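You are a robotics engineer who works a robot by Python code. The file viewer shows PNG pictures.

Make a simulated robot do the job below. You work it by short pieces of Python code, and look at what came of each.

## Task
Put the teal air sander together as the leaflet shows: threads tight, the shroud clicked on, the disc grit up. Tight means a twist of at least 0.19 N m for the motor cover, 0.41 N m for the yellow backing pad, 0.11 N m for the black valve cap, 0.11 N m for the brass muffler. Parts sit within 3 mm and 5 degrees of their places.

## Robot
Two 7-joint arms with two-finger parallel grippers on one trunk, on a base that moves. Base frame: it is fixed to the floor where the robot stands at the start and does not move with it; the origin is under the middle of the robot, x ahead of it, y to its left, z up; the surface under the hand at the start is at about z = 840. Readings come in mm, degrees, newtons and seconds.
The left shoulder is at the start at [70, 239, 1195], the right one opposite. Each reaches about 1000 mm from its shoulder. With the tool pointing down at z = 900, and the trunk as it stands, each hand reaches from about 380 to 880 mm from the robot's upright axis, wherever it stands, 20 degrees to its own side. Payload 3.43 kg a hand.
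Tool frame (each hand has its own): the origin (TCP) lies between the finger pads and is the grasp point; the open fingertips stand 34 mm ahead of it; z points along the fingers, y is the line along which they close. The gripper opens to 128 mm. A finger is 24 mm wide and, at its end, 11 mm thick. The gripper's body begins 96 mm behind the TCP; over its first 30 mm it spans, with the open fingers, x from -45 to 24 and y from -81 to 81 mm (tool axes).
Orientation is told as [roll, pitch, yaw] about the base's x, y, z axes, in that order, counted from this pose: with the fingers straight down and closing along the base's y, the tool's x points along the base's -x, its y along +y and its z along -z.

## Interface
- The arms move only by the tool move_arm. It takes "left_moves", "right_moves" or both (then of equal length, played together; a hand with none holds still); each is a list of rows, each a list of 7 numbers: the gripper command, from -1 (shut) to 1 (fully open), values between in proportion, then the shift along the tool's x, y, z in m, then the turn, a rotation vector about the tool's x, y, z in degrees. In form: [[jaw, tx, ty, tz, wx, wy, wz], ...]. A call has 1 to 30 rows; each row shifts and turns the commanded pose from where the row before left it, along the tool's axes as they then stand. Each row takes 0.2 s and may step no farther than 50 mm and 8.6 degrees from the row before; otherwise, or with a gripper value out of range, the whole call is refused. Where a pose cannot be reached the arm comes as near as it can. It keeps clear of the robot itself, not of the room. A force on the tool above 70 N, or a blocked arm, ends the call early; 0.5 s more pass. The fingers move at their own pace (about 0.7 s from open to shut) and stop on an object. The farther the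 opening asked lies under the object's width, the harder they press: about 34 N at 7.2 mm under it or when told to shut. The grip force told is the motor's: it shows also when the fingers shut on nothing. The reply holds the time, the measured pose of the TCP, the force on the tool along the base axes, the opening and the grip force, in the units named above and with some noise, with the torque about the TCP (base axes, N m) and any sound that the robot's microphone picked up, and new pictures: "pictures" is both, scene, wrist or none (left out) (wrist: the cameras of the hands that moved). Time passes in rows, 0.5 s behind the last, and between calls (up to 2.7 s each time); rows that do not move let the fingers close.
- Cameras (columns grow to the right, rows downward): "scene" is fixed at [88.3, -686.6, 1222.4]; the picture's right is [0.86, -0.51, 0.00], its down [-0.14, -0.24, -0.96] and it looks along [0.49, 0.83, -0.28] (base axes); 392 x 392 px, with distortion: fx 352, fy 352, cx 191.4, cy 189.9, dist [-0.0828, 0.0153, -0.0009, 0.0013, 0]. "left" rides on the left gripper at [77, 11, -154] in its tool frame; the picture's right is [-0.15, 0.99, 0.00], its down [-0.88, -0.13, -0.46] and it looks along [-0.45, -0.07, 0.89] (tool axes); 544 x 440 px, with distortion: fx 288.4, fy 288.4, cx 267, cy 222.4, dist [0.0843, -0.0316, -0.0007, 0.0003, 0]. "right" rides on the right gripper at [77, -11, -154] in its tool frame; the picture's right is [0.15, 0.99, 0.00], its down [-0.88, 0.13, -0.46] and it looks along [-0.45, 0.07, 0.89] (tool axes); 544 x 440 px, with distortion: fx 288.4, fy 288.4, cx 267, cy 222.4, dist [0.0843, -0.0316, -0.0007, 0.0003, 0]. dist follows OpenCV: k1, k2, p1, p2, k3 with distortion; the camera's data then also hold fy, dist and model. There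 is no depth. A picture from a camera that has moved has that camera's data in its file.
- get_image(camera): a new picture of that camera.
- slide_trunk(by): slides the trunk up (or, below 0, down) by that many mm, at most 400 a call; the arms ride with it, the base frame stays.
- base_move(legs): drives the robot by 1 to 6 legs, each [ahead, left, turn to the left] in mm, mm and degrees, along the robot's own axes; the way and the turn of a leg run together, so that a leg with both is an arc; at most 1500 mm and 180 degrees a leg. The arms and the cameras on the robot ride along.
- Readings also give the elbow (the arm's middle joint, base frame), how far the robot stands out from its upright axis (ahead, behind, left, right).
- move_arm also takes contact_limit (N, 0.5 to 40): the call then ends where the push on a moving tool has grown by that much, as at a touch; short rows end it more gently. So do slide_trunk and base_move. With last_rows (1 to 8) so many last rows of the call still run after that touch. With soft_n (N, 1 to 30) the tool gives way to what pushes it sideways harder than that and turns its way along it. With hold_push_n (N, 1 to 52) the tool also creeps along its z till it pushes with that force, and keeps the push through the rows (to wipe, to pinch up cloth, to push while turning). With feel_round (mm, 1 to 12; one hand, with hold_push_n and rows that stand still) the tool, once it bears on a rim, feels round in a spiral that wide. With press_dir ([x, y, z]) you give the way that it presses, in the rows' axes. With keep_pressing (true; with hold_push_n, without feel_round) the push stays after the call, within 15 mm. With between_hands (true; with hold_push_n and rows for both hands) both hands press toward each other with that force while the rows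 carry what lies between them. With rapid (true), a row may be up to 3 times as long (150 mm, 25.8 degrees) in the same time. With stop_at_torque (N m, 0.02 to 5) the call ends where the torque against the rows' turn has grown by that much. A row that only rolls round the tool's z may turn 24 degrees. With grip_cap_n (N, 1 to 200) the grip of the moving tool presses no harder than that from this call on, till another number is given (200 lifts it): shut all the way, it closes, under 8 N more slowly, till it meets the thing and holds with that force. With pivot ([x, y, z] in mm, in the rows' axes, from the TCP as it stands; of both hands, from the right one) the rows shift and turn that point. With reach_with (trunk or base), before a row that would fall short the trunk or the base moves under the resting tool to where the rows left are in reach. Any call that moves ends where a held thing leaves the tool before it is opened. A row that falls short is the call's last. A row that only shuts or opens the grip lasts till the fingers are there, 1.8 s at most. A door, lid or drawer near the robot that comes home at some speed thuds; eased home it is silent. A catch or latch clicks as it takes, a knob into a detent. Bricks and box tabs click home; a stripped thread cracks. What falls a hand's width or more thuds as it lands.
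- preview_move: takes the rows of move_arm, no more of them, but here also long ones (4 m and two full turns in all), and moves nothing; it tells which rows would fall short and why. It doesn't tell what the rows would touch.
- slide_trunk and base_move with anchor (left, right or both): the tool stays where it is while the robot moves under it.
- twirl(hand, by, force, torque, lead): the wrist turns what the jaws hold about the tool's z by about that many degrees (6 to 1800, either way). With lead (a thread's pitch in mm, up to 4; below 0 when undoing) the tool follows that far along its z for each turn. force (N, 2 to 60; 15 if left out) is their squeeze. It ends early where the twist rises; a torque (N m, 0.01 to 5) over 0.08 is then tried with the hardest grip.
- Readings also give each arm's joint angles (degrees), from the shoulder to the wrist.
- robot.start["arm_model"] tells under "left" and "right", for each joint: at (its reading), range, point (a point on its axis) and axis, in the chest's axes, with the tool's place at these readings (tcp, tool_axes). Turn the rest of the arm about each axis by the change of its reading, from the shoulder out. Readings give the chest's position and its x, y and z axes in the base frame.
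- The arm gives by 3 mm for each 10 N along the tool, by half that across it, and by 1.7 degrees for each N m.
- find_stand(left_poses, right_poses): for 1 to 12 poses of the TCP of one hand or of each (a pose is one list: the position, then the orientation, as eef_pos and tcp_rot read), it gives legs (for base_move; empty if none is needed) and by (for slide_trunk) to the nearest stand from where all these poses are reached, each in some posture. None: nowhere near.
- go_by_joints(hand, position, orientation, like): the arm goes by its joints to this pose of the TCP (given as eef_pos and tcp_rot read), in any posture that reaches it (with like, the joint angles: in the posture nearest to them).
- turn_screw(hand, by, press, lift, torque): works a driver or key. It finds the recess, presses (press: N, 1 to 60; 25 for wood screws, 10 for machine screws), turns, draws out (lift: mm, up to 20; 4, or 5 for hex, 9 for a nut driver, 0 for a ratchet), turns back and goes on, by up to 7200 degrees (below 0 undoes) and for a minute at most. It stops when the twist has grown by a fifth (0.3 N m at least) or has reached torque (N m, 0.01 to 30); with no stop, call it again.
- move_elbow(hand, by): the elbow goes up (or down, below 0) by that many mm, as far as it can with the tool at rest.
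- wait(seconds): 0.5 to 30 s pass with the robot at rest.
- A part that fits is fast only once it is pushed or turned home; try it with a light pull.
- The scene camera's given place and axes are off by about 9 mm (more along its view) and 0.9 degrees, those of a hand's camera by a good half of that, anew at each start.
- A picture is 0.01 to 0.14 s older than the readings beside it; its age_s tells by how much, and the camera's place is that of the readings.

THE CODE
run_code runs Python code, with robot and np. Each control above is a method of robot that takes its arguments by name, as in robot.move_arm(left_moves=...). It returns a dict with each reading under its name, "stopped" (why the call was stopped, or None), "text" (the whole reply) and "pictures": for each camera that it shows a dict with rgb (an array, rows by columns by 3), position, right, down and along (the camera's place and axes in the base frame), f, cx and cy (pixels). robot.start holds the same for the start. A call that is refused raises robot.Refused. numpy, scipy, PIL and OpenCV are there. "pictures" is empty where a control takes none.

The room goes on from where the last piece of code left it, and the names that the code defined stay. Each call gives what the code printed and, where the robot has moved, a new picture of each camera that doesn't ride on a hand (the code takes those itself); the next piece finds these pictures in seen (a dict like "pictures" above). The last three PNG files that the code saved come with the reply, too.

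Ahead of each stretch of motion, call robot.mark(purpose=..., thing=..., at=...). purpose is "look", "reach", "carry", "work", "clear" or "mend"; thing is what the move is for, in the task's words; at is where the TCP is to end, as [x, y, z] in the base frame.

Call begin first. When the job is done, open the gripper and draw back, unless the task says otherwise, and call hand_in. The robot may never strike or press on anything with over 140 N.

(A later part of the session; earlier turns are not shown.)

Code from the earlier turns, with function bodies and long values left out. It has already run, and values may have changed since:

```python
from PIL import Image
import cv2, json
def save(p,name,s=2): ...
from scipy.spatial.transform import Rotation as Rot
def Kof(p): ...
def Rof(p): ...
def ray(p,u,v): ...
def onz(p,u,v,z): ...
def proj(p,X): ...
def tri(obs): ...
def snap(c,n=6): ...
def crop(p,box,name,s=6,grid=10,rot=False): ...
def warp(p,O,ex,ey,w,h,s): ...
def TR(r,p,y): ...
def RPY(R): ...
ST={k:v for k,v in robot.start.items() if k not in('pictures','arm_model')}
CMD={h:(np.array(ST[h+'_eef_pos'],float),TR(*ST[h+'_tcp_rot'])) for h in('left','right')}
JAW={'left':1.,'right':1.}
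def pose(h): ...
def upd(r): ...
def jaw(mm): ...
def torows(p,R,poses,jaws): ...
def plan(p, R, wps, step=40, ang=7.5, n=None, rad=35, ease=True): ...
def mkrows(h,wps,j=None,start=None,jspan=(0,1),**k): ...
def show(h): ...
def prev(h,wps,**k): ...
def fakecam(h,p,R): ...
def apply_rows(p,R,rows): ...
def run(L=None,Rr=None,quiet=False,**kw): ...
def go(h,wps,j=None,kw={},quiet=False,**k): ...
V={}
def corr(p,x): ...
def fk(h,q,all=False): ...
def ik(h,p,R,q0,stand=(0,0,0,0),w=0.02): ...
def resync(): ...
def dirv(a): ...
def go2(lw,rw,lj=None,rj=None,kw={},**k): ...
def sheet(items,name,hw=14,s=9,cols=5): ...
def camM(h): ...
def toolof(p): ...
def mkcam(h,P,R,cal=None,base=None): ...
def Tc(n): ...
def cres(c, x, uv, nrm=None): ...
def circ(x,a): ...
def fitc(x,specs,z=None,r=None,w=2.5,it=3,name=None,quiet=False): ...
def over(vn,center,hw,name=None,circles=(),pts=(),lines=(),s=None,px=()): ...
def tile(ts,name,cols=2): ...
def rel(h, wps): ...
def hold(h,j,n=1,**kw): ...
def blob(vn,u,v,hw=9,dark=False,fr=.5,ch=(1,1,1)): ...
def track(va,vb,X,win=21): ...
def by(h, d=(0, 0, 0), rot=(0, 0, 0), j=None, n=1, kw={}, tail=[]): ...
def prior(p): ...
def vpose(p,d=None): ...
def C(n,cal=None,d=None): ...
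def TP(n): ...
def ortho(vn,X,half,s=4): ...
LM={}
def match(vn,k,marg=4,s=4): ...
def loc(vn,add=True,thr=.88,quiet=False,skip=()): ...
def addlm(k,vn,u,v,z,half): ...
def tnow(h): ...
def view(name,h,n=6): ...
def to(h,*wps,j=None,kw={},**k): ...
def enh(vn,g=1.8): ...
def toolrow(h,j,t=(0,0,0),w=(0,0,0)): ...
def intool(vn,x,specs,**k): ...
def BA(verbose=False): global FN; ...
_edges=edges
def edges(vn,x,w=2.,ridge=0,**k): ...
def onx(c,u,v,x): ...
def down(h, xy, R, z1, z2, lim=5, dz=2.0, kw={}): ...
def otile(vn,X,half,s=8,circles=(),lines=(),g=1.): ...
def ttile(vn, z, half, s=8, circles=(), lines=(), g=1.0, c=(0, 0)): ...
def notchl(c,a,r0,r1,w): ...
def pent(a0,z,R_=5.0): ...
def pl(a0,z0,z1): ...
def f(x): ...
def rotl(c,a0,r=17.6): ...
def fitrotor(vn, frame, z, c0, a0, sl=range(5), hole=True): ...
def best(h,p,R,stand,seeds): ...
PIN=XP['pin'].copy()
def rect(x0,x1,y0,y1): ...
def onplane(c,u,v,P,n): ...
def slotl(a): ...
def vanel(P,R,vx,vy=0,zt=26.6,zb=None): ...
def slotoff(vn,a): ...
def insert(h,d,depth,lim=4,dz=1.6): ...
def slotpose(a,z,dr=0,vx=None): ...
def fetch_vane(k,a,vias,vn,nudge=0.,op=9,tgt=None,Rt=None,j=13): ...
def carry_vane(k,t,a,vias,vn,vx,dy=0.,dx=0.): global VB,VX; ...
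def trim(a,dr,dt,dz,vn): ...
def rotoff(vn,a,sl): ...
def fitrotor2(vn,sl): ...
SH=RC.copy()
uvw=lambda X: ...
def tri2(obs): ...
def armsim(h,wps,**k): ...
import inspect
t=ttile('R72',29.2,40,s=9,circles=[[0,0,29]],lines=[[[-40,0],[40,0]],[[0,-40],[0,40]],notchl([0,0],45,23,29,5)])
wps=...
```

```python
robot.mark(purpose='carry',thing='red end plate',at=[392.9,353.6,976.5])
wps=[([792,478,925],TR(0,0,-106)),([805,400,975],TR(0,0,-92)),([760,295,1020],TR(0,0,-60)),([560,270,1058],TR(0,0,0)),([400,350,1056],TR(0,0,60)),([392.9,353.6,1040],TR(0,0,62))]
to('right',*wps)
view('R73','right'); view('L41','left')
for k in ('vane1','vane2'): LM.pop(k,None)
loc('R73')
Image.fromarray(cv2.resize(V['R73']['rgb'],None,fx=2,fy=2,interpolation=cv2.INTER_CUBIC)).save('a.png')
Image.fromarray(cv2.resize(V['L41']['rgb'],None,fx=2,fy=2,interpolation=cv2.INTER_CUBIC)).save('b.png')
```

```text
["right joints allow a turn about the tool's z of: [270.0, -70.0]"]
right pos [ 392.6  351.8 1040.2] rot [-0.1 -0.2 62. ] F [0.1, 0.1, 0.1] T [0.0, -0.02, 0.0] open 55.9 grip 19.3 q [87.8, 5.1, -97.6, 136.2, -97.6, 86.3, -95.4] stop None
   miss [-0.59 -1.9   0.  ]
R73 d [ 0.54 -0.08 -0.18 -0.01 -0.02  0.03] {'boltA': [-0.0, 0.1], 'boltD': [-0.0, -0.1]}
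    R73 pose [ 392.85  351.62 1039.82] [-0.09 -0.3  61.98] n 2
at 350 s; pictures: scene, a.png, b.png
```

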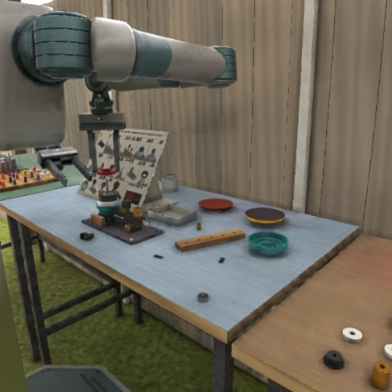

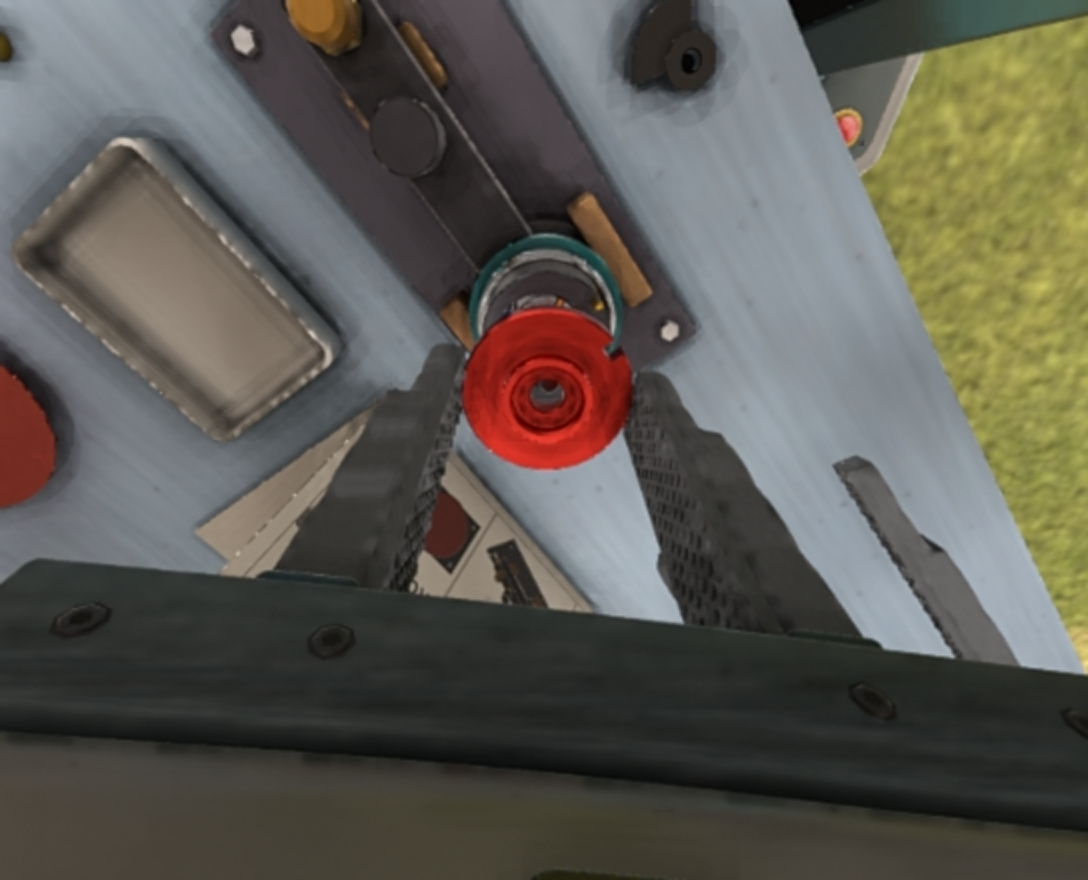

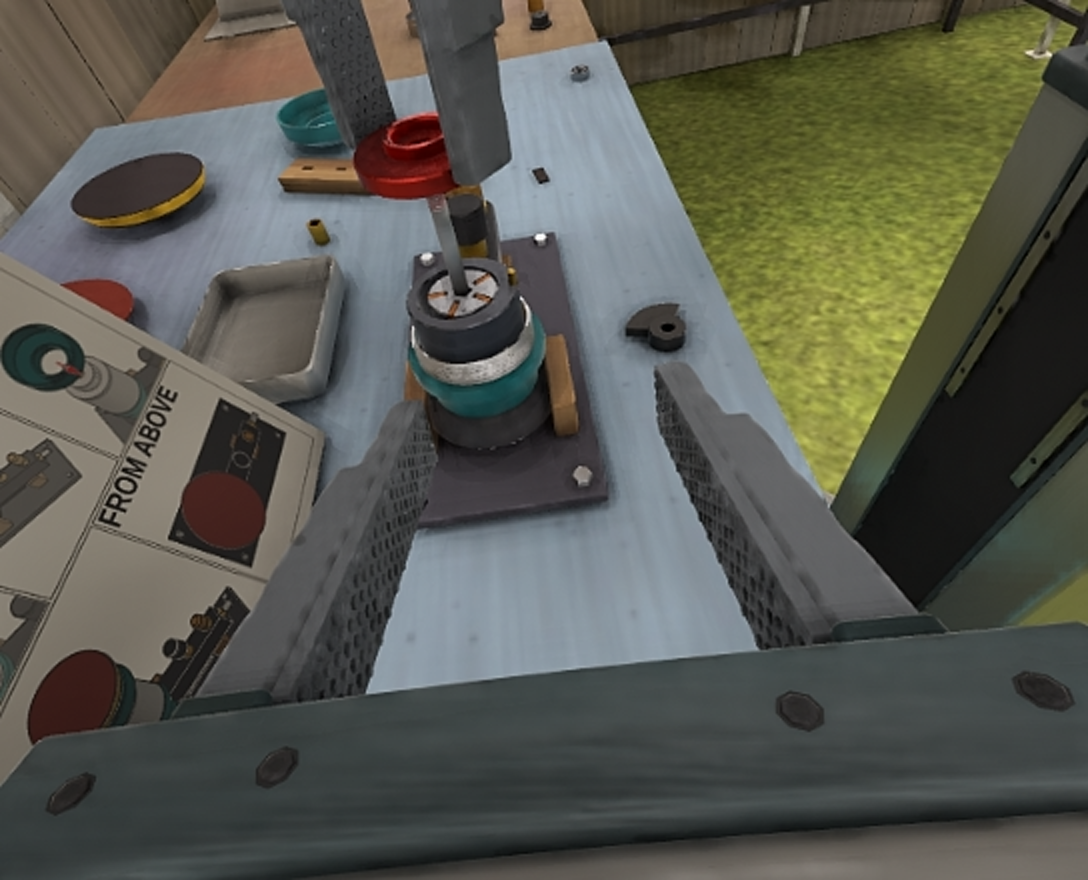

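```python
loc('R73',thr=.8); loc('L41')
P,Rt=TP('R73')
for zt in (30.5,31.5,32.5):
    X=P+Rt@np.array([0,0,zt])
    x,t=intool('R73',[X[0],X[1],X[2],28.9],dict(ch=[-1,1,0]),z=X[2]); print(x,t)
x2=fitc([X[0],X[1],P[2]-31,28.9],{'R73':dict(ch=[-1,1,0],arc=[(0,359)]),'L41':dict(ch=[-1,1,0],arc=[(-10,20)])},r=28.9)
t1=ttile('R73',31,40,s=8,circles=[[0,0,29]],lines=[[[-40,0],[40,0]],[[0,-40],[0,40]],notchl([0,0],45,23,29,5)])
X=P+Rt@np.array([0,0,31.])
t2=over('L41',X,45,circles=[[X[0],X[1],X[2],28.9],[X[0],X[1],X[2]-6.5,28.9],[SH[0],SH[1],993.5,4]],s=7)
Image.fromarray(t1).save('a.png'); Image.fromarray(t2).save('b.png')
print(SH,PIN)
```

```text
R73 d [ 0.54 -0.08 -0.19 -0.01 -0.02  0.03] {'boltA': [-0.0, 0.1], 'boltD': [-0.0, -0.1]}
    R73 pose [ 392.85  351.62 1039.81] [-0.09 -0.3  61.99] n 2
L41 d [ 0.39  0.25 -0.74  0.03 -0.01 -0.04] {'boltA': [0.1, -0.0], 'boltB': [0.0, 0.1], 'cw': [-0.3, 0.0], 'boltD': [-0.0, 0.0], 'dv2': [0.2, -0.1]}
    L41 pose [320.97 485.45 979.1 ] [  0.95  66.15 105.81] n 5
[ 393.25  351.73 1009.31   28.77] [-0.13 -0.25 30.5 ]
[ 393.38  352.12 1008.31   28.94] [-0.52 -0.18 31.5 ]
[ 393.48  352.53 1007.31   29.1 ] [-0.93 -0.08 32.5 ]
 [ 393.31  351.77 1008.99   28.9 ] rms {'R73': (46, 0.27), 'L41': (5, 0.1)}
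[392.9  353.57   0.  ] [367.3  346.04 945.66]
at 350 s; pictures: a.png, b.png
```

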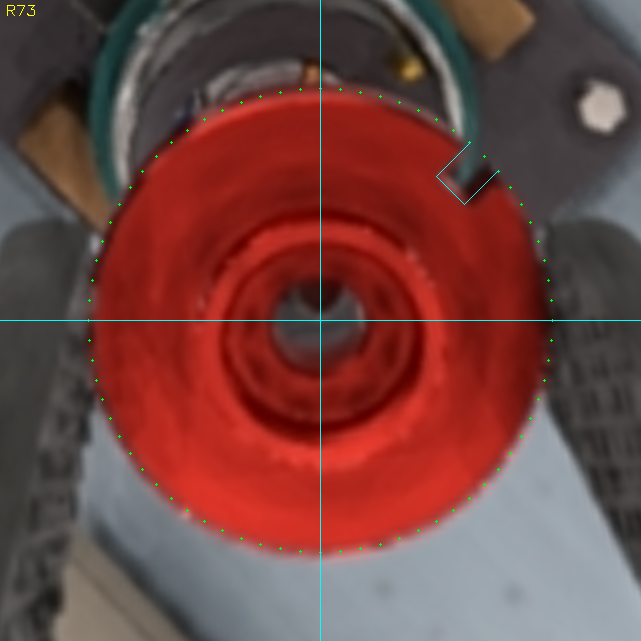

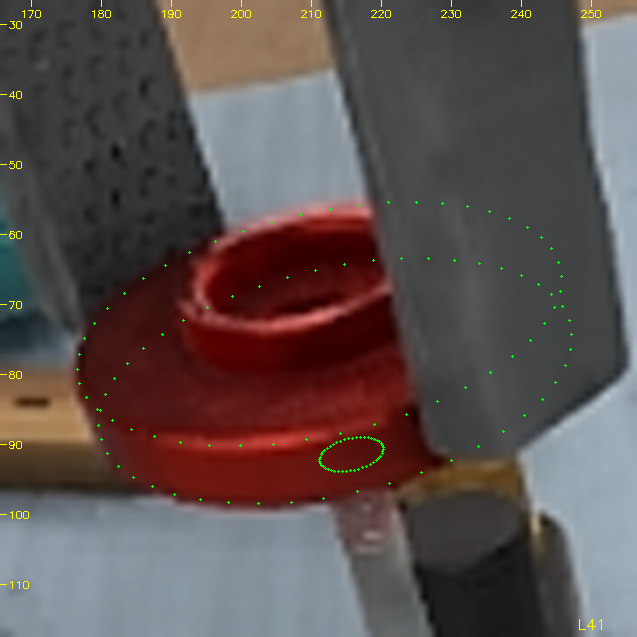

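```python
by('right',[-0.4,1.85,-5],rot=(0,0,-0.2),kw=dict(contact_limit=5))
view('R74','right'); view('L42','left'); loc('R74'); loc('L42',quiet=True)
P,Rt=TP('R74'); X=P+Rt@np.array([0,0,30.7])
x,t=intool('R74',[X[0],X[1],X[2],28.9],dict(ch=[-1,1,0]),z=X[2]); print(x,t)
t1=ttile('R74',31,40,s=8,circles=[[0,0,29]],lines=[[[-40,0],[40,0]],[[0,-40],[0,40]],notchl([0,0],45,23,29,5)])
t2=over('L42',X,45,circles=[[x[0],x[1],X[2],28.9],[x[0],x[1],X[2]-7.3,28.9],[SH[0],SH[1],993.5,4]],s=7)
t3=otile('R74',[SH[0],SH[1],993.5],20,s=14,circles=[[SH[0],SH[1],993.5,4]])
tile([t1,t2,t3],'a.png',3)
```

```text
right pos [ 392.3  353.8 1034.2] rot [-0.1 -0.3 61.6] F [0.8, 0.3, -1.4] T [0.0, -0.04, 0.02] open 55.9 grip 19.5 q [87.3, 4.9, -98.2, 135.6, -98.3, 86.2, -95.2] stop None
   err [-1.09 -1.7  -0.89]
    ["right joints allow a turn about the tool's z of: [270.0, -80.0]"]
R74 d [ 0.46 -0.34  0.04 -0.02 -0.02 -0.03] {'boltA': [0.0, -0.1], 'boltD': [-0.1, 0.1]}
    R74 pose [ 392.96  353.41 1033.85] [-0.13 -0.27 61.52] n 2
[ 393.4   353.52 1003.15   28.83] [-0.16 -0.27 30.7 ]
at 351 s; pictures: scene, a.png
```

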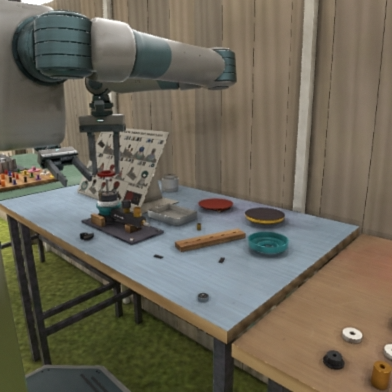

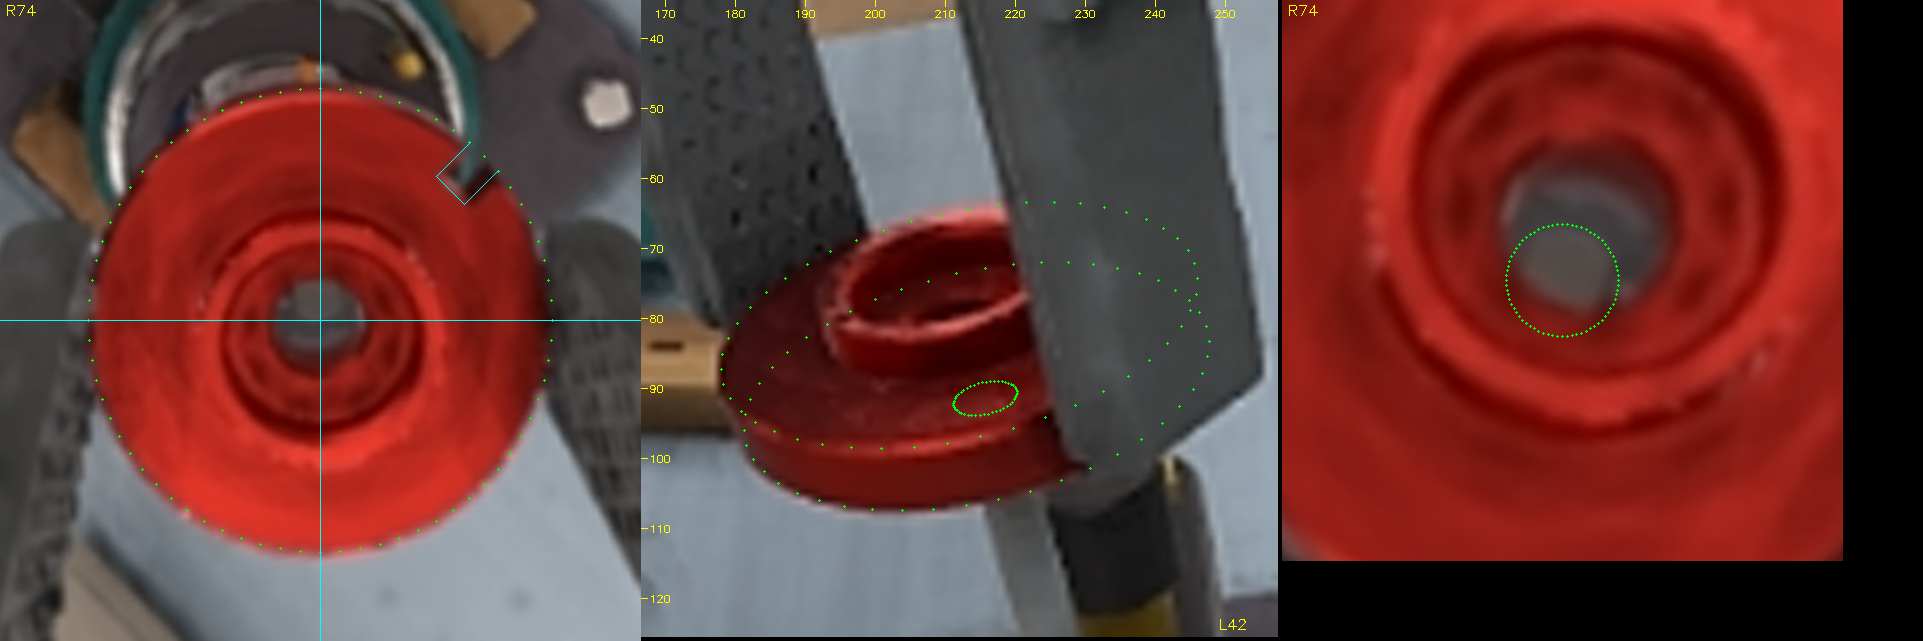

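```python
insert('right',[-0.3,0.1,0],47,lim=5,dz=3.4)
view('R75','right'); view('L43','left'); loc('R75'); loc('L43',quiet=True)
P,Rt=TP('R75'); X=P+Rt@np.array([0,0,30.7])
x,t=intool('R75',[X[0],X[1],X[2],28.9],dict(ch=[-1,1,0]),z=X[2]); print(x,t)
t1=otile('R75',[SH[0],SH[1],X[2]],40,s=8,circles=[[SH[0],SH[1],X[2],28.9],[PIN[0],PIN[1],X[2],2]])
t2=over('L43',X,45,circles=[[x[0],x[1],X[2],28.9],[x[0],x[1],X[2]-7.3,28.9],[SH[0],SH[1],993.5,4]],s=7)
t3=otile('R75',[PIN[0],PIN[1],X[2]],12,s=24,circles=[[PIN[0],PIN[1],X[2],2]],g=1.4)
tile([t1,t2,t3],'a.png',3)
```

```text
right pos [393.8 354.3 984.6] rot [-0.2 -0.2 61.4] F [0.1, 0.2, -1.0] T [-0.04, 0.02, 0.0] open 55.9 grip 19.2 q [82.6, 4.9, -103.6, 133.8, -105.6, 85.1, -96.0] stop None
   err [ 0.71 -1.3  -3.49]
    ["right joints allow a turn about the tool's z of: [280.0, -80.0]"]
R75 d [-0.27 -0.48  0.68 -0.03  0.    0.01] {'boltA': [-0.1, -0.0], 'boltD': [0.1, 0.0]}
    R75 pose [392.62 353.75 985.59] [-0.14 -0.23 61.42] n 2
[393.08 354.05 954.89  28.69] [-0.37 -0.18 30.7 ]
at 355 s; pictures: scene, a.png
```

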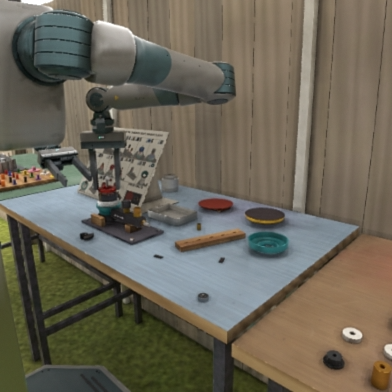

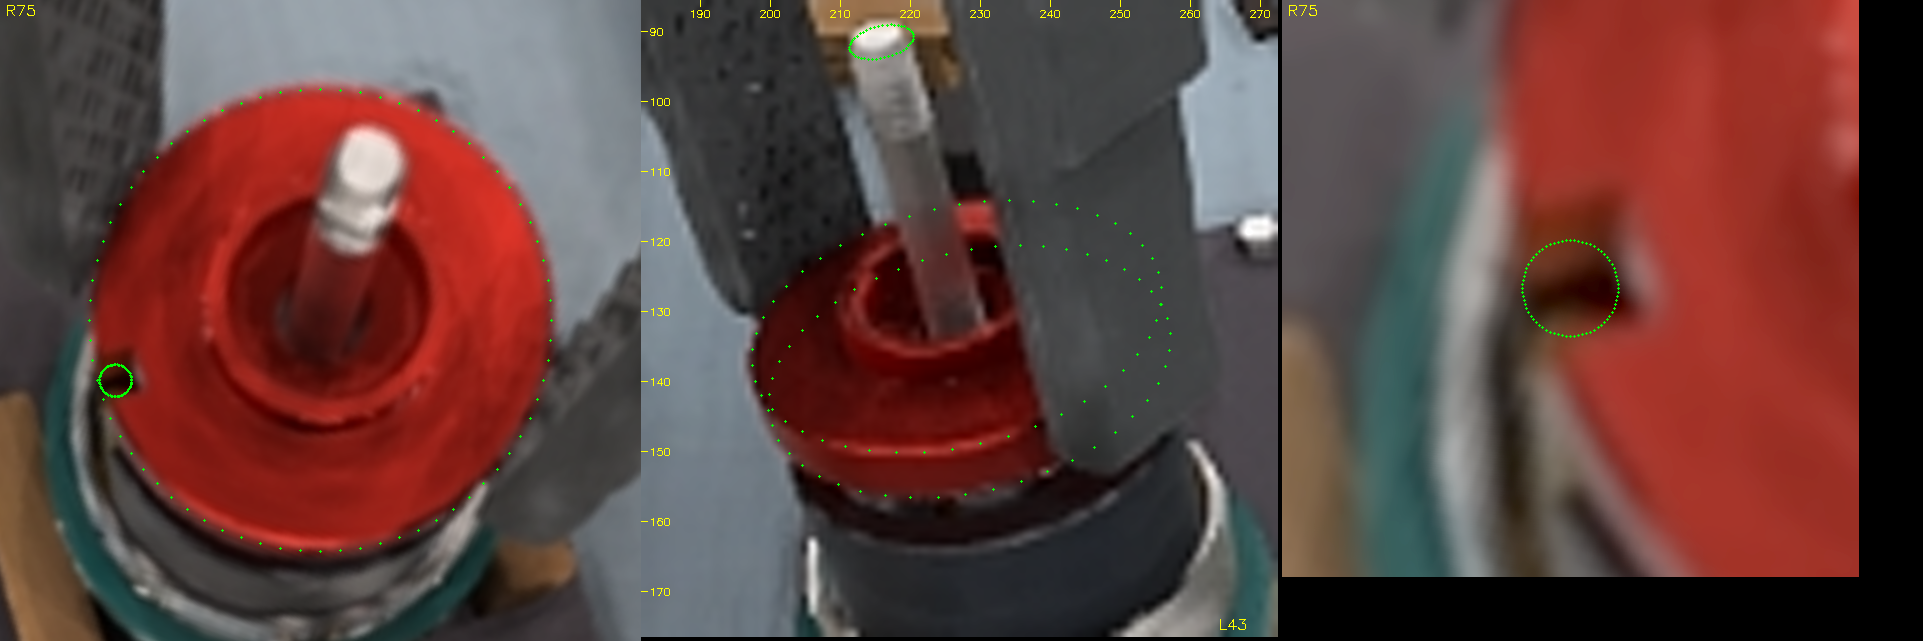

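```python
p,R_=CMD['right']; CMD['right']=(p,R_)
R2=Rot.from_rotvec([0,0,0.4],degrees=True).as_matrix()@R_
d=np.array([-0.1,-0.5,0]); n=9
poses=[(p+d,R2)]+[(p+d-[0,0,13*i/n],R2) for i in range(1,n+1)]
run(Rr=torows(p,R_,poses,[JAW['right']]*len(poses)),contact_limit=5)
view('R76','right'); view('L44','left'); loc('R76'); loc('L44',quiet=True)
P,Rt=TP('R76'); X=P+Rt@np.array([0,0,30.7]); print(X)
t1=otile('R76',[SH[0],SH[1],945.6],40,s=8,circles=[[SH[0],SH[1],945.6,28.9],[PIN[0],PIN[1],945.6,2]])
t2=over('L44',[SH[0],SH[1],945],45,circles=[[SH[0],SH[1],945.6,28.9],[SH[0],SH[1],938.3,28.9]],s=7)
tile([t1,t2],'a.png',2)
```

```text
right pos [392.7 352.9 977.2] rot [-0.1 -0.1 61.8] F [-0.2, 0.2, 0.1] T [0.03, 0.01, 0.0] open 55.9 grip 19.4 q [81.8, 5.0, -104.5, 133.3, -106.8, 84.8, -96.7] stop stopped in row 10 (right hand): the force on the tool changed by as much as was asked; the commanded pose now lies on the row's line, as far along as the tool got
   err [0. 0. 0.]
    ["right joints allow a turn about the tool's z of: [280.0, -80.0]", "stopped in row 10 (right hand): the force on the tool changed by as much as was asked; the commanded pose now lies on the row's line, as far along as the tool got"]
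R76 d [-0.02  0.35  0.15  0.01  0.   -0.  ] {'boltD': [0.0, 0.0]}
    R76 pose [392.78 353.45 977.18] [-0.05 -0.13 61.84] n 1
[392.83 353.5  946.48]
at 357 s; pictures: scene, a.png
```

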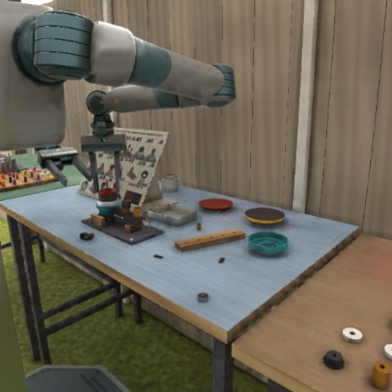

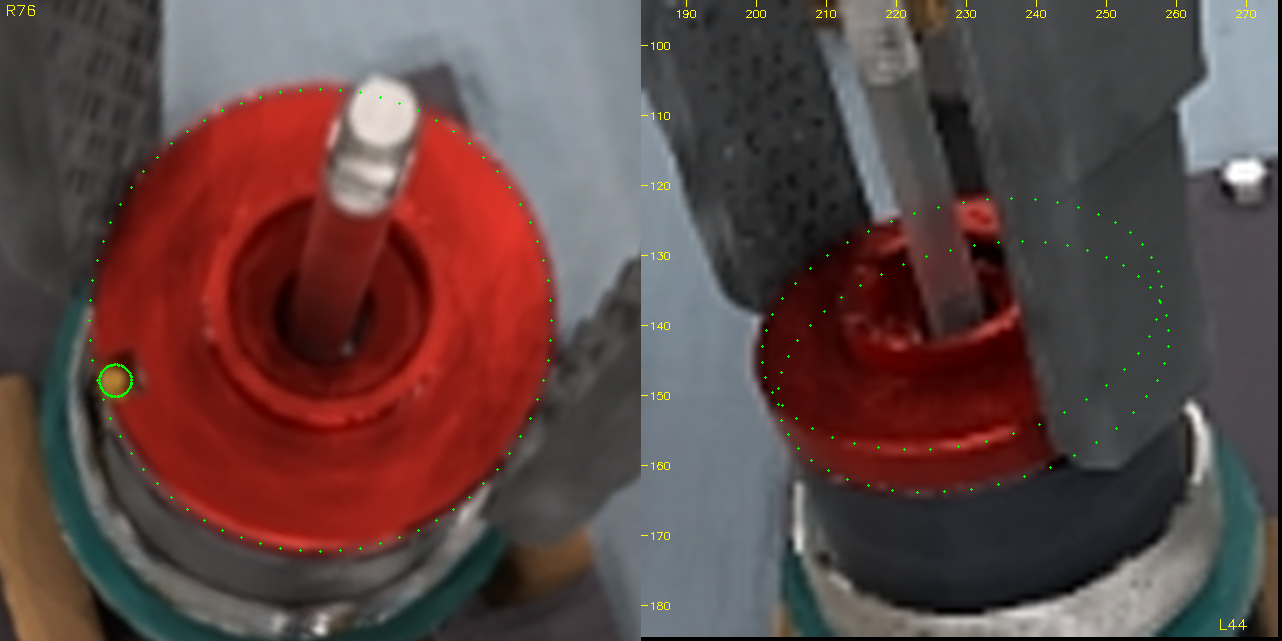

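```python
robot.mark(purpose='clear',thing='red end plate',at=[392.8,353.5,1107])
hold('right',jaw(68))
r=robot.slide_trunk(by=130,anchor='left'); upd(r); resync(); print(r['stopped']); show('right'); show('left'); print(ST['chest position'])
view('R77','right'); view('L45','left'); loc('R77'); loc('L45')
t1=otile('R77',[SH[0],SH[1],945.8],40,s=8,circles=[[SH[0],SH[1],945.8,28.9],[PIN[0],PIN[1],945.6,2]])
t2=over('L45',[SH[0],SH[1],950],45,circles=[[SH[0],SH[1],945.8,28.9],[SH[0],SH[1],938.3,28.9]],s=7)
tile([t1,t2],'a.png',2)
Image.fromarray(cv2.resize(V['R77']['rgb'],None,fx=2,fy=2,interpolation=cv2.INTER_CUBIC)).save('b.png')
```

```text
right pos [391.4 353.5 977. ] rot [-0.1 -0.1 61.8] F [0.5, 0.0, -0.5] T [-0.01, -0.01, -0.02] open 68.1 grip 0.1 q [81.8, 5.0, -104.5, 133.4, -106.7, 84.8, -96.7] stop None
   err [-1.3  0.6 -0.2]
    ["right joints allow a turn about the tool's z of: [280.0, -80.0]"]
None
right pos [ 393.6  353.9 1105.8] rot [-0.1  0.  61.8] F [0.0, 0.4, 0.1] T [0.04, -0.03, -0.01] open 68.1 grip 0.2 q [82.1, 5.0, -104.3, 133.4, -106.3, 84.9, -96.7] stop None
left pos [320.8 484.4 980.3] rot [  0.9  66.2 105.8] F [0.5, -0.2, -0.5] T [0.0, -0.01, 0.01] open 77.4 grip 0.1 q [9.5, 67.8, -66.9, 119.1, 131.2, -27.3, 71.2] stop None
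[109.2, 246.3, 1450.0]
R77 d [-0.44  0.37  0.65  0.01  0.02  0.08] {'boltA': [-0.2, 0.1], 'boltD': [0.4, -0.0], 'boltC': [0.0, -0.0]}
    R77 pose [ 393.03  353.61 1106.44] [-0.08 -0.1  61.91] n 3
L45 d [ 0.48  0.12 -0.67  0.04 -0.   -0.03] {'boltB': [0.1, 0.2], 'cw': [-0.3, 0.0], 'dv': [0.1, 0.0], 'dv2': [0.1, -0.1]}
    L45 pose [321.14 485.03 979.12] [  0.95  66.14 105.77] n 4
at 361 s; pictures: scene, a.png, b.png
```

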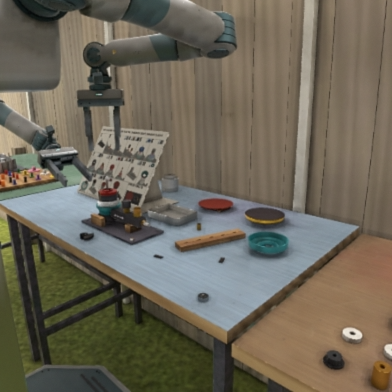

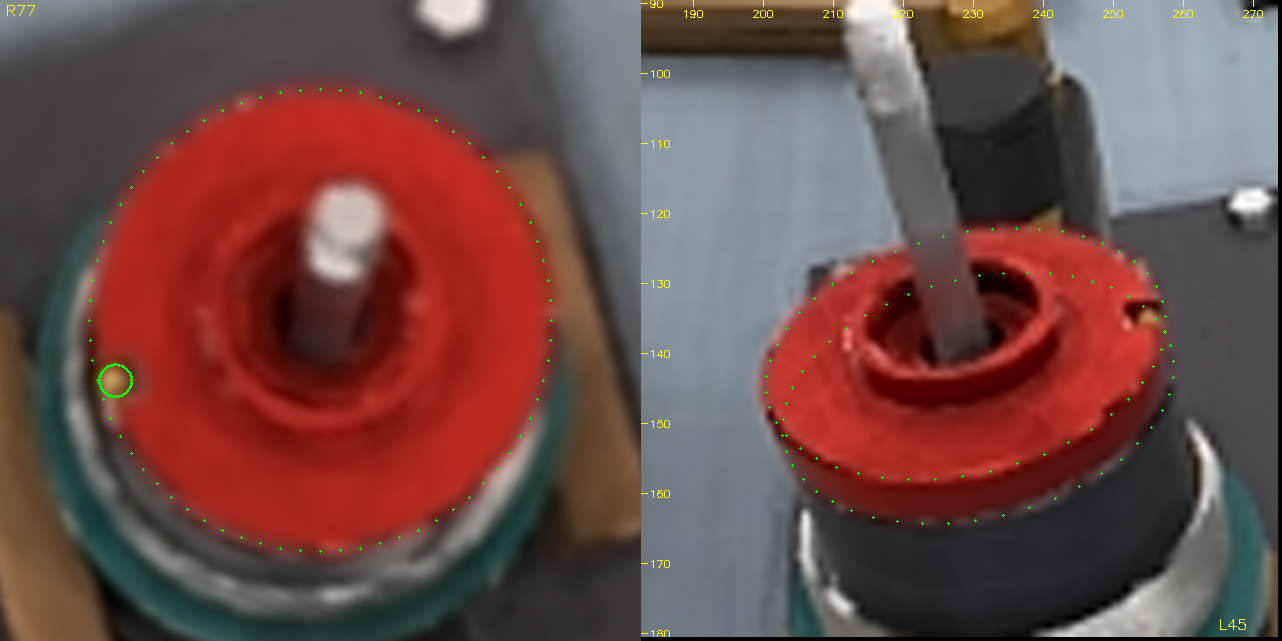

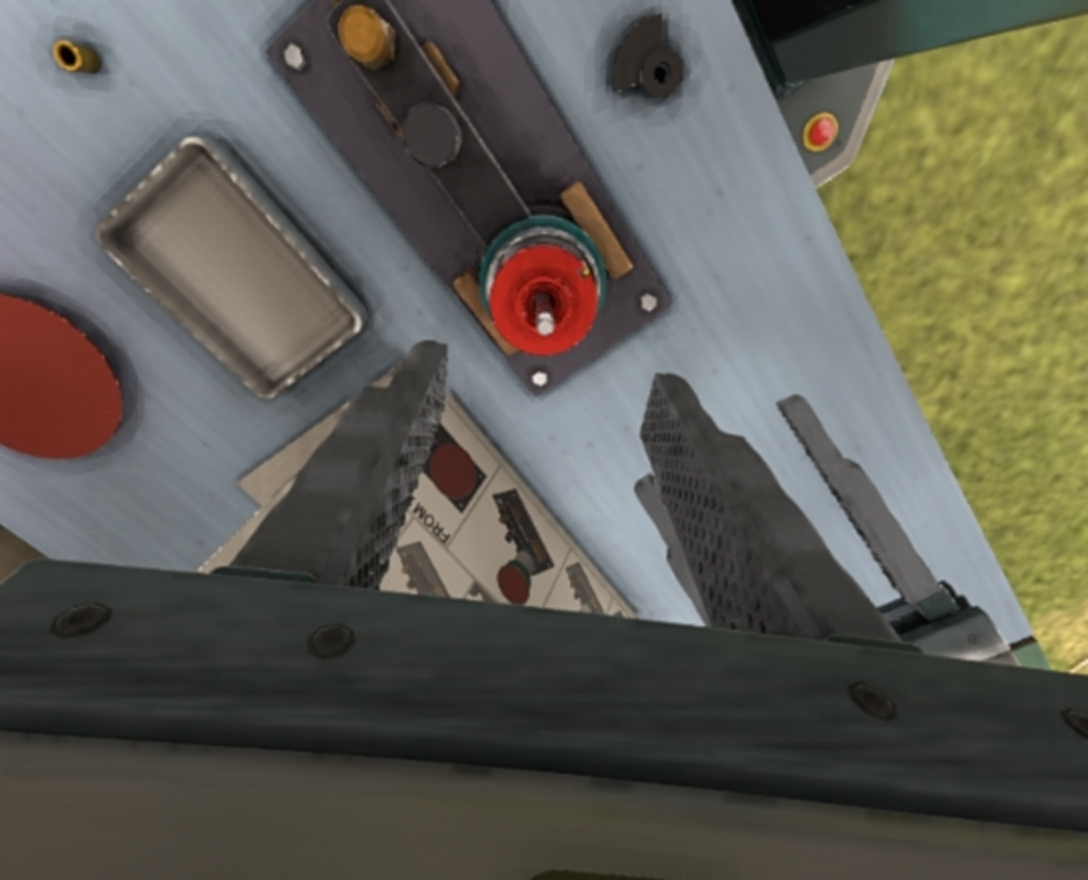

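```python
cx,cy=393.1,353.6
ts=[over(v,[cx,cy,948],28 if v[0]=='L' else 34,circles=[[cx,cy,950.5,15.0],[cx,cy,950.5,12],[cx,cy,942.5,5.6]],s=10 if v[0]=='L' else 8) for v in('L45','R76')]
tile(ts,'a.png',2)
B=[415.7,-164.3,846.6]
ts=[]
for v in V:
    try:
        c=C(v); uv=proj(c,B)[0]; d=(np.array(B)-c['position'])@c['along']
        if d>0 and 10<uv[0]<534 and 10<uv[1]<430 and d<700: print(v,uv,d); ts.append(over(v,B,16,s=10))
    except Exception as e: pass
tile(ts[:12],'b.png',4)
```

```text
L4 [290.99  33.44] 675.3349260545561
R4 [445.55  57.74] 186.2644525742996
R5 [476.62  56.69] 159.63022614881274
R6 [476.54  58.78] 160.01237515114764
L5 [291.    32.64] 674.2137599184172
L6 [291.04  32.36] 674.3107116386852
L7 [291.1   32.88] 675.096540334779
L8 [291.26  32.95] 674.9520269498996
L9 [290.94  32.68] 674.7530199727505
L10 [291.08  32.6 ] 673.8886392631332
L11 [290.62  32.47] 674.0835492815519
L12 [291.04  32.57] 674.0557145996152
L13 [291.    32.71] 674.0332471683222
L14 [290.87  32.61] 674.1572737540492
L15 [290.84  32.6 ] 674.1965213274962
L16 [290.91  32.81] 675.3749081177446
L17 [290.9   32.61] 674.1332226951902
L18 [291.01  32.57] 674.1057088743639
R28 [453.79 388.6 ] 389.28314601439536
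L19 [290.97  32.88] 675.1043045196329
R29 [124.23 394.93] 406.7440900988068
L20 [290.97  32.73] 674.7462311322074
R30 [143.9  349.42] 468.12947192606634
L21 [290.96  32.87] 675.0503384667068
R31 [337.66 280.32] 229.13510917403013
R32 [338.49 285.53] 227.36456381945516
L22 [291.22  32.8 ] 674.7717666409849
L23 [291.41  32.88] 674.9740485128713
L24 [291.07  32.93] 675.2047188363733
L25 [291.04  32.9 ] 675.008812742115
R37 [383.38 136.32] 186.64206330016788
R38 [379.02 136.25] 187.16493607973896
L26 [291.33  32.86] 674.6021842205415
L27 [291.06  32.86] 675.0664475237936
L28 [291.18  32.93] 675.3581245860393
L29 [291.12  32.92] 675.1179436770645
L37 [289.9   34.69] 677.352282757721
L38 [289.54  35.13] 679.0136764437763
L39 [289.61  35.  ] 678.9316745222559
LR50 [289.57  34.96] 678.1993667619273
LR51 [289.62  35.13] 679.1568704245275
L40 [289.75  35.04] 679.1521202912438
LR54 [289.45  35.  ] 679.0258919073448
R55 [ 61.13 399.63] 469.0490938052205
LR55 [289.47  35.18] 679.472425748715
R56 [ 60.52 400.57] 467.8222927337174
R57 [ 54.53 409.71] 454.1827136123955
LR58 [289.54  34.93] 678.5934804099514
R59 [444.06 407.07] 489.67971851374494
LR59 [289.61  34.79] 678.6392285827404
R60 [444.76 407.84] 487.83662688244476
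R61 [448.94 413.43] 479.41141542622177
R62 [456.01 402.08] 326.90318479810395
LR62 [289.51  34.83] 677.5538340726837
R63g [456.76 402.31] 329.14309623395553
LR63 [289.46  35.01] 679.0093058586143
R67 [242.7  371.91] 623.8621710807938
LR67 [289.39  34.9 ] 678.8377680878074
L41 [289.65  34.99] 679.5007187695136
L42 [289.58  35.03] 679.6071380157829
L43 [289.68  34.91] 679.3994369611219
L44 [289.71  35.09] 679.6917353232724
L45 [289.46  35.03] 679.2124022595566
at 361 s; pictures: a.png, b.png
```

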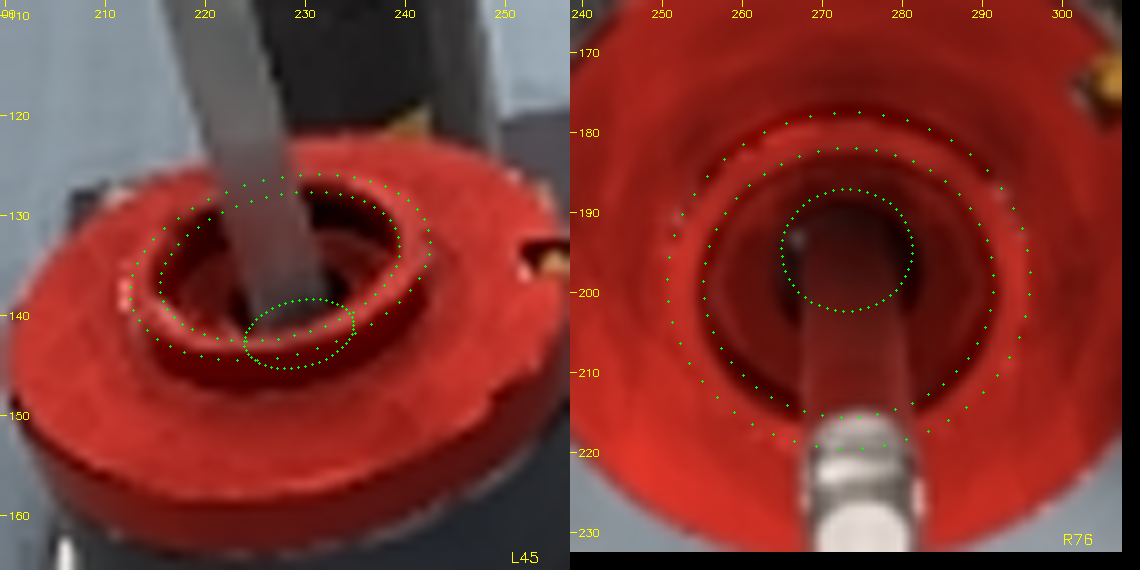

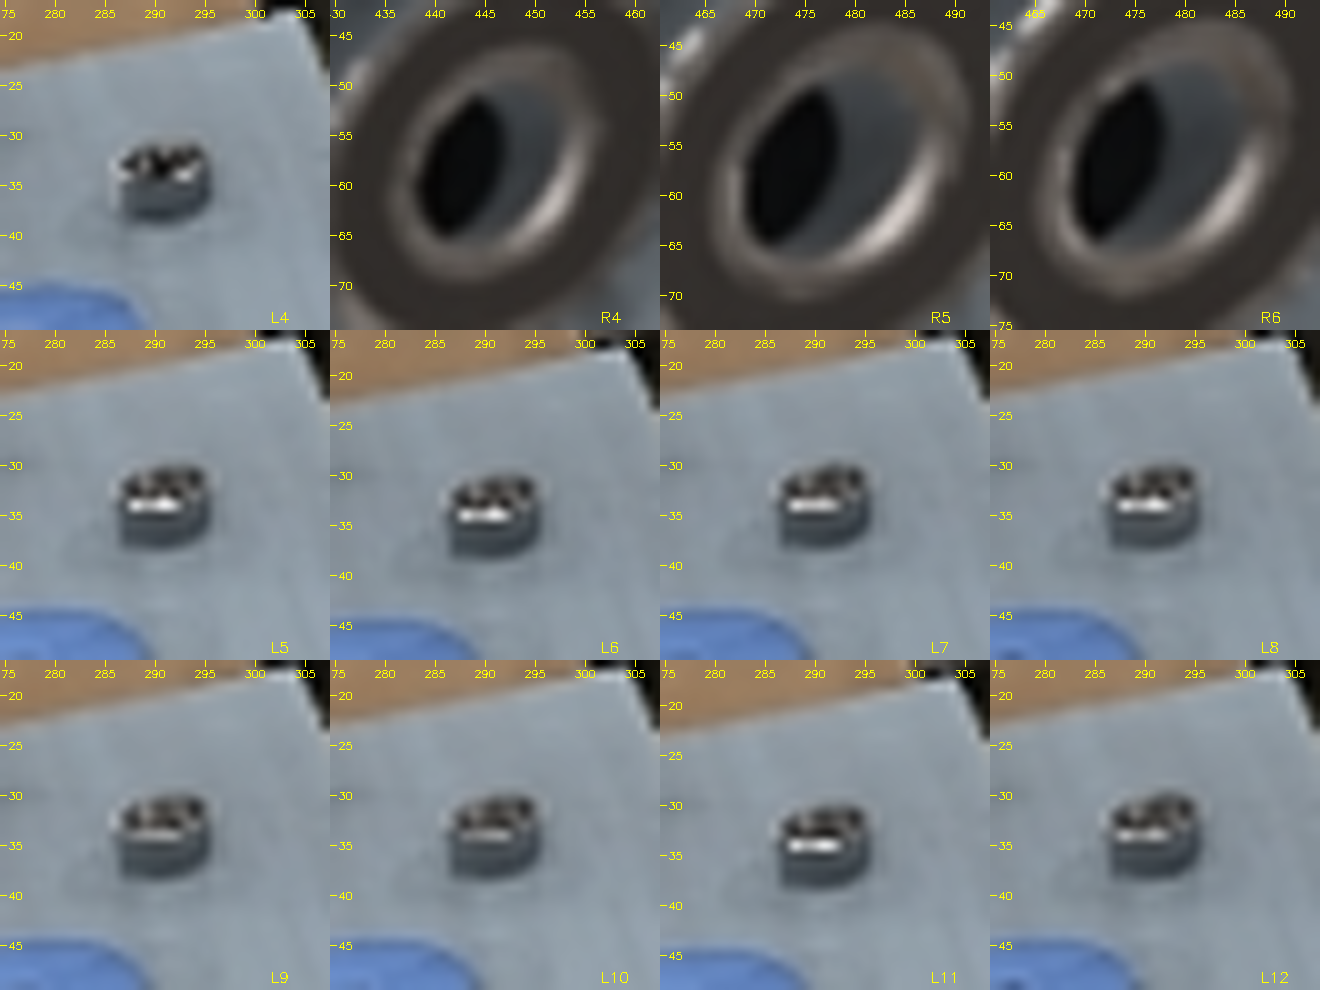

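```python
LM.pop('pin',None)
wps=[([440,100,1040],TR(0,0,-5)),([417,-158,945],TR(0,0,-68)),([415.7,-164.3,900],TR(0,0,-70))]
prev('right',wps,step=45); armsim('right',wps,step=45)
```

```text
20 rows
right hand would fall short: row 5, 6, 7, 8, 11 (row 5: joint 4 at its end (1 is at the shoulder); short by 17.0 mm and 4.0 degrees; another posture of the arm reaches the last pose; with reach_with the robot looks for a place from which the rows are in reach)
[ 396.  339. 1102.] [  81.    6. -105.  134. -107.   85.  -93.] 0.0 [ 653.  123. 1376.] forearm axis to leaflet 334 hand to leaflet 204 max u 562
[ 401.  311. 1095.] [  80.   10. -106.  138. -110.   86.  -86.] 0.0 [ 657.   93. 1366.] forearm axis to leaflet 340 hand to leaflet 217 max u 555
[ 406.  284. 1088.] [  78.   14. -107.  141. -112.   87.  -80.] 0.0 [ 659.   61. 1356.] forearm axis to leaflet 347 hand to leaflet 237 max u 546
[ 411.  256. 1081.] [  76.   19. -108.  143. -115.   88.  -74.] 0.0 [ 657.   26. 1345.] forearm axis to leaflet 355 hand to leaflet 259 max u 536
[ 416.  229. 1073.] [  76.   23. -110.  144. -116.   86.  -70.] 6.3 [ 656.   -5. 1345.] forearm axis to leaflet 364 hand to leaflet 250 max u 525
[ 421.  201. 1066.] [  78.   27. -114.  144. -117.   82.  -65.] 14.5 [ 656.  -34. 1358.] forearm axis to leaflet 372 hand to leaflet 246 max u 513
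[ 426.  174. 1059.] [  81.   30. -119.  144. -119.   77.  -61.] 20.9 [ 655.  -61. 1376.] forearm axis to leaflet 382 hand to leaflet 247 max u 505
[ 432.  146. 1052.] [  84.   34. -125.  144. -121.   73.  -57.] 25.4 [ 650.  -90. 1392.] forearm axis to leaflet 395 hand to leaflet 254 max u 512
[ 437.  119. 1045.] [  86.   39. -130.  144. -123.   69.  -53.] 27.7 [ 641. -123. 1404.] forearm axis to leaflet 408 hand to leaflet 268 max u 518
[ 439.   91. 1036.] [  87.   44. -134.  144. -126.   66.  -50.] 28.9 [ 626. -159. 1409.] forearm axis to leaflet 425 hand to leaflet 287 max u 520
[ 437.   61. 1026.] [  86.   49. -138.  144. -130.   64.  -47.] 29.1 [ 605. -198. 1409.] forearm axis to leaflet 446 hand to leaflet 314 max u 516
[ 434.   32. 1015.] [  86.   55. -141.  144. -135.   62.  -44.] 26.6 [ 577. -237. 1408.] forearm axis to leaflet 467 hand to leaflet 342 max u 511
[ 431.    2. 1004.] [  86.   62. -144.  144. -140.   61.  -40.] 21.2 [ 546. -273. 1408.] forearm axis to leaflet 489 hand to leaflet 362 max u 504
[429. -28. 993.] [  85.   68. -147.  144. -144.   60.  -37.] 12.9 [ 512. -304. 1409.] forearm axis to leaflet 511 hand to leaflet 385 max u 496
[426. -57. 982.] [  84.   74. -147.  144. -148.   60.  -34.] 2.0 [ 472. -333. 1409.] forearm axis to leaflet 534 hand to leaflet 411 max u 486
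[423. -87. 971.] [  83.   80. -147.  142. -148.   57.  -34.] 0.0 [ 432. -356. 1412.] forearm axis to leaflet 558 hand to leaflet 439 max u 475
[ 421. -116.  960.] [  82.   85. -147.  139. -147.   54.  -34.] 0.0 [ 396. -372. 1416.] forearm axis to leaflet 581 hand to leaflet 470 max u 463
[ 418. -146.  949.] [  82.   90. -146.  135. -146.   50.  -33.] 0.0 [ 366. -383. 1420.] forearm axis to leaflet 606 hand to leaflet 487 max u 449
[ 416. -162.  919.] [  77.   87. -147.  130. -150.   45.  -25.] 0.0 [ 384. -377. 1414.] forearm axis to leaflet 611 hand to leaflet 489 max u 440
[ 416. -164.  900.] [  73.   84. -146.  127. -154.   42.  -20.] 0.0 [ 403. -369. 1405.] forearm axis to leaflet 609 hand to leaflet 485 max u 438
at 361 s; pictures: scene
```

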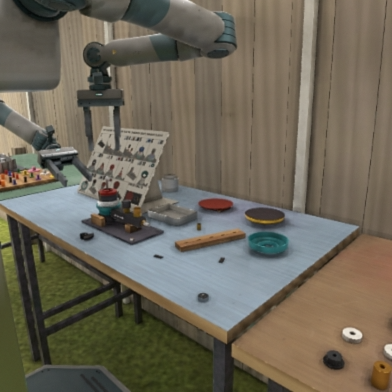

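```python
wps=[([505,200,1035],TR(0,0,20)),([505,-20,965],TR(0,0,-35)),([420,-160,925],TR(0,0,-69)),([415.7,-164.3,898],TR(0,0,-70))]
rows=mkrows('right',wps,step=45,rad=60); print(len(rows)); txt=robot.preview_move(right_moves=rows)['text']; print(txt)
if 'every row is in reach' in txt:
    robot.mark(purpose='reach',thing='bearing',at=[415.7,-164.3,877])
    to('right',*wps,j=jaw(40),step=45,rad=60)
    view('R78','right'); print(TP('R78')[0])
    Image.fromarray(cv2.resize(V['R78']['rgb'],None,fx=2,fy=2,interpolation=cv2.INTER_CUBIC)).save('a.png')
    Image.fromarray(over('R78',B,28,circles=[[B[0],B[1],B[2],11.5],[B[0],B[1],840,11.5]])).save('b.png')
```

```text
20
every row is in reach
    ["right joints allow a turn about the tool's z of: [200.0, -150.0]"]
right pos [ 418.7 -164.8  896.8] rot [  0.2   0.1 -69.9] F [-0.7, 0.0, -0.1] T [0.0, 0.0, 0.0] open 40.1 grip 0.0 q [43.1, 85.5, -113.2, 125.5, -150.3, 42.9, -26.0] stop None
   miss [ 2.92 -0.68 -1.15]
[ 418.62 -164.98  896.85]
at 366 s; pictures: scene, a.png, b.png
```

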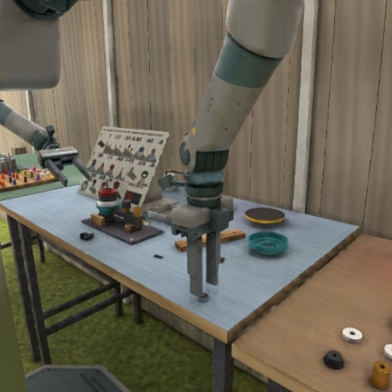

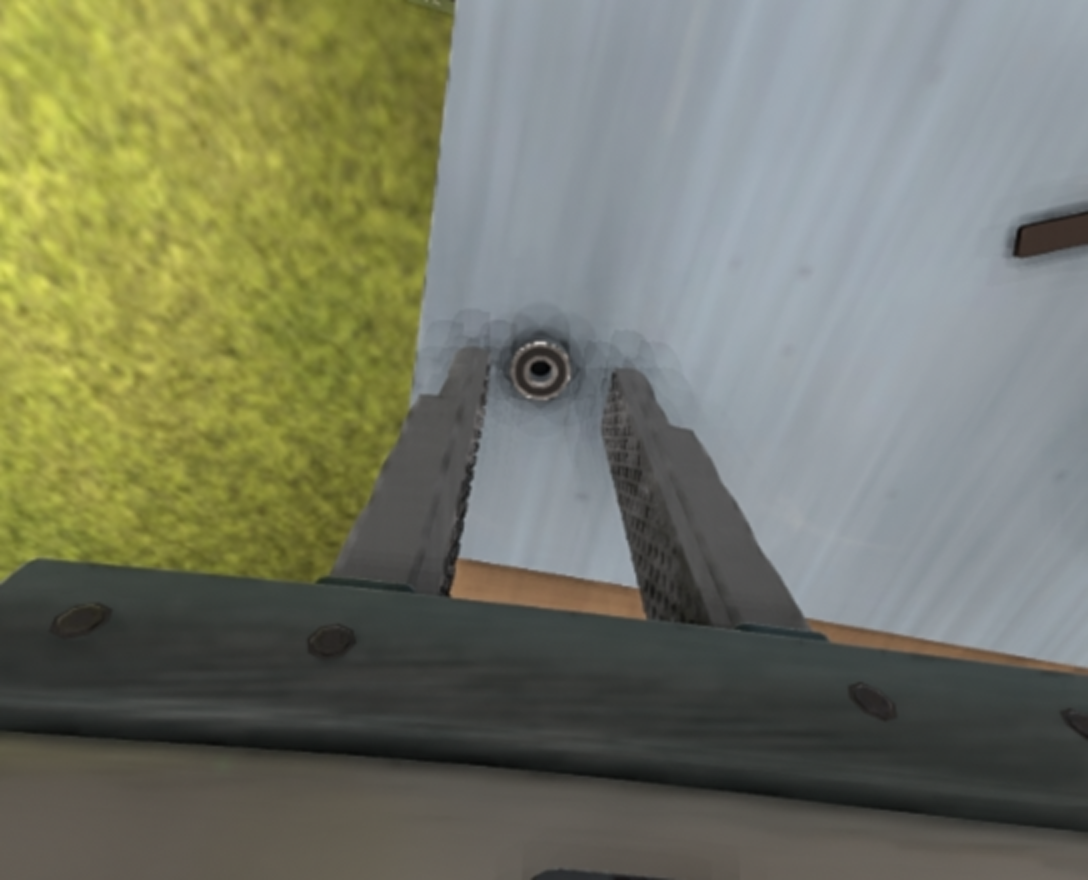

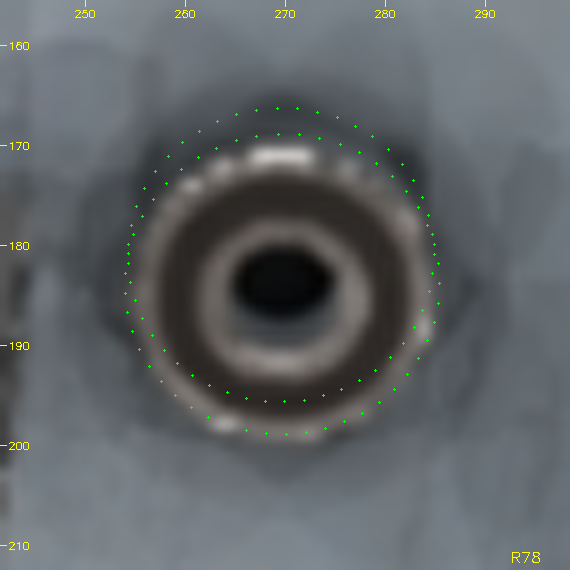

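```python
x=fitc([415.9,-165,846.8,9.4],{'R78':dict(pol=1)},z=846.8,w=1.5)
x2=fitc([x[0],x[1],846.8,6.0],{'R78':dict(pol=-1)},z=846.8,w=1.2)
x3=fitc([x[0],x[1],846.8,x[3]],{'R78':dict(pol=1),'R4':dict(pol=1),'R5':dict(pol=1)},w=1.8)
x4=fitc([x[0],x[1],846.8,x2[3]],{'R78':dict(pol=-1),'R4':dict(pol=-1),'R5':dict(pol=-1)},w=1.5)
ts=[over(v,x[:3],28,circles=[x3,x4,[x3[0],x3[1],x3[2],11.2],[x3[0],x3[1],840,11.2]],s=8) for v in('R78','R4','R5','R37')]
tile(ts,'a.png',4)
```

```text
[ 416.24 -165.02  846.8     9.37] rms {'R78': (48, 0.1)}
 [ 416.24 -165.09  846.8     6.24] rms {'R78': (48, 0.1)}
 [ 416.04 -164.39  848.6     9.3 ] rms {'R78': (48, 0.18), 'R4': (37, 0.31), 'R5': (39, 0.19)}
 [ 416.05 -164.54  848.21    6.1 ] rms {'R78': (48, 0.18), 'R4': (48, 0.21), 'R5': (34, 0.52)}
at 366 s; pictures: a.png
```

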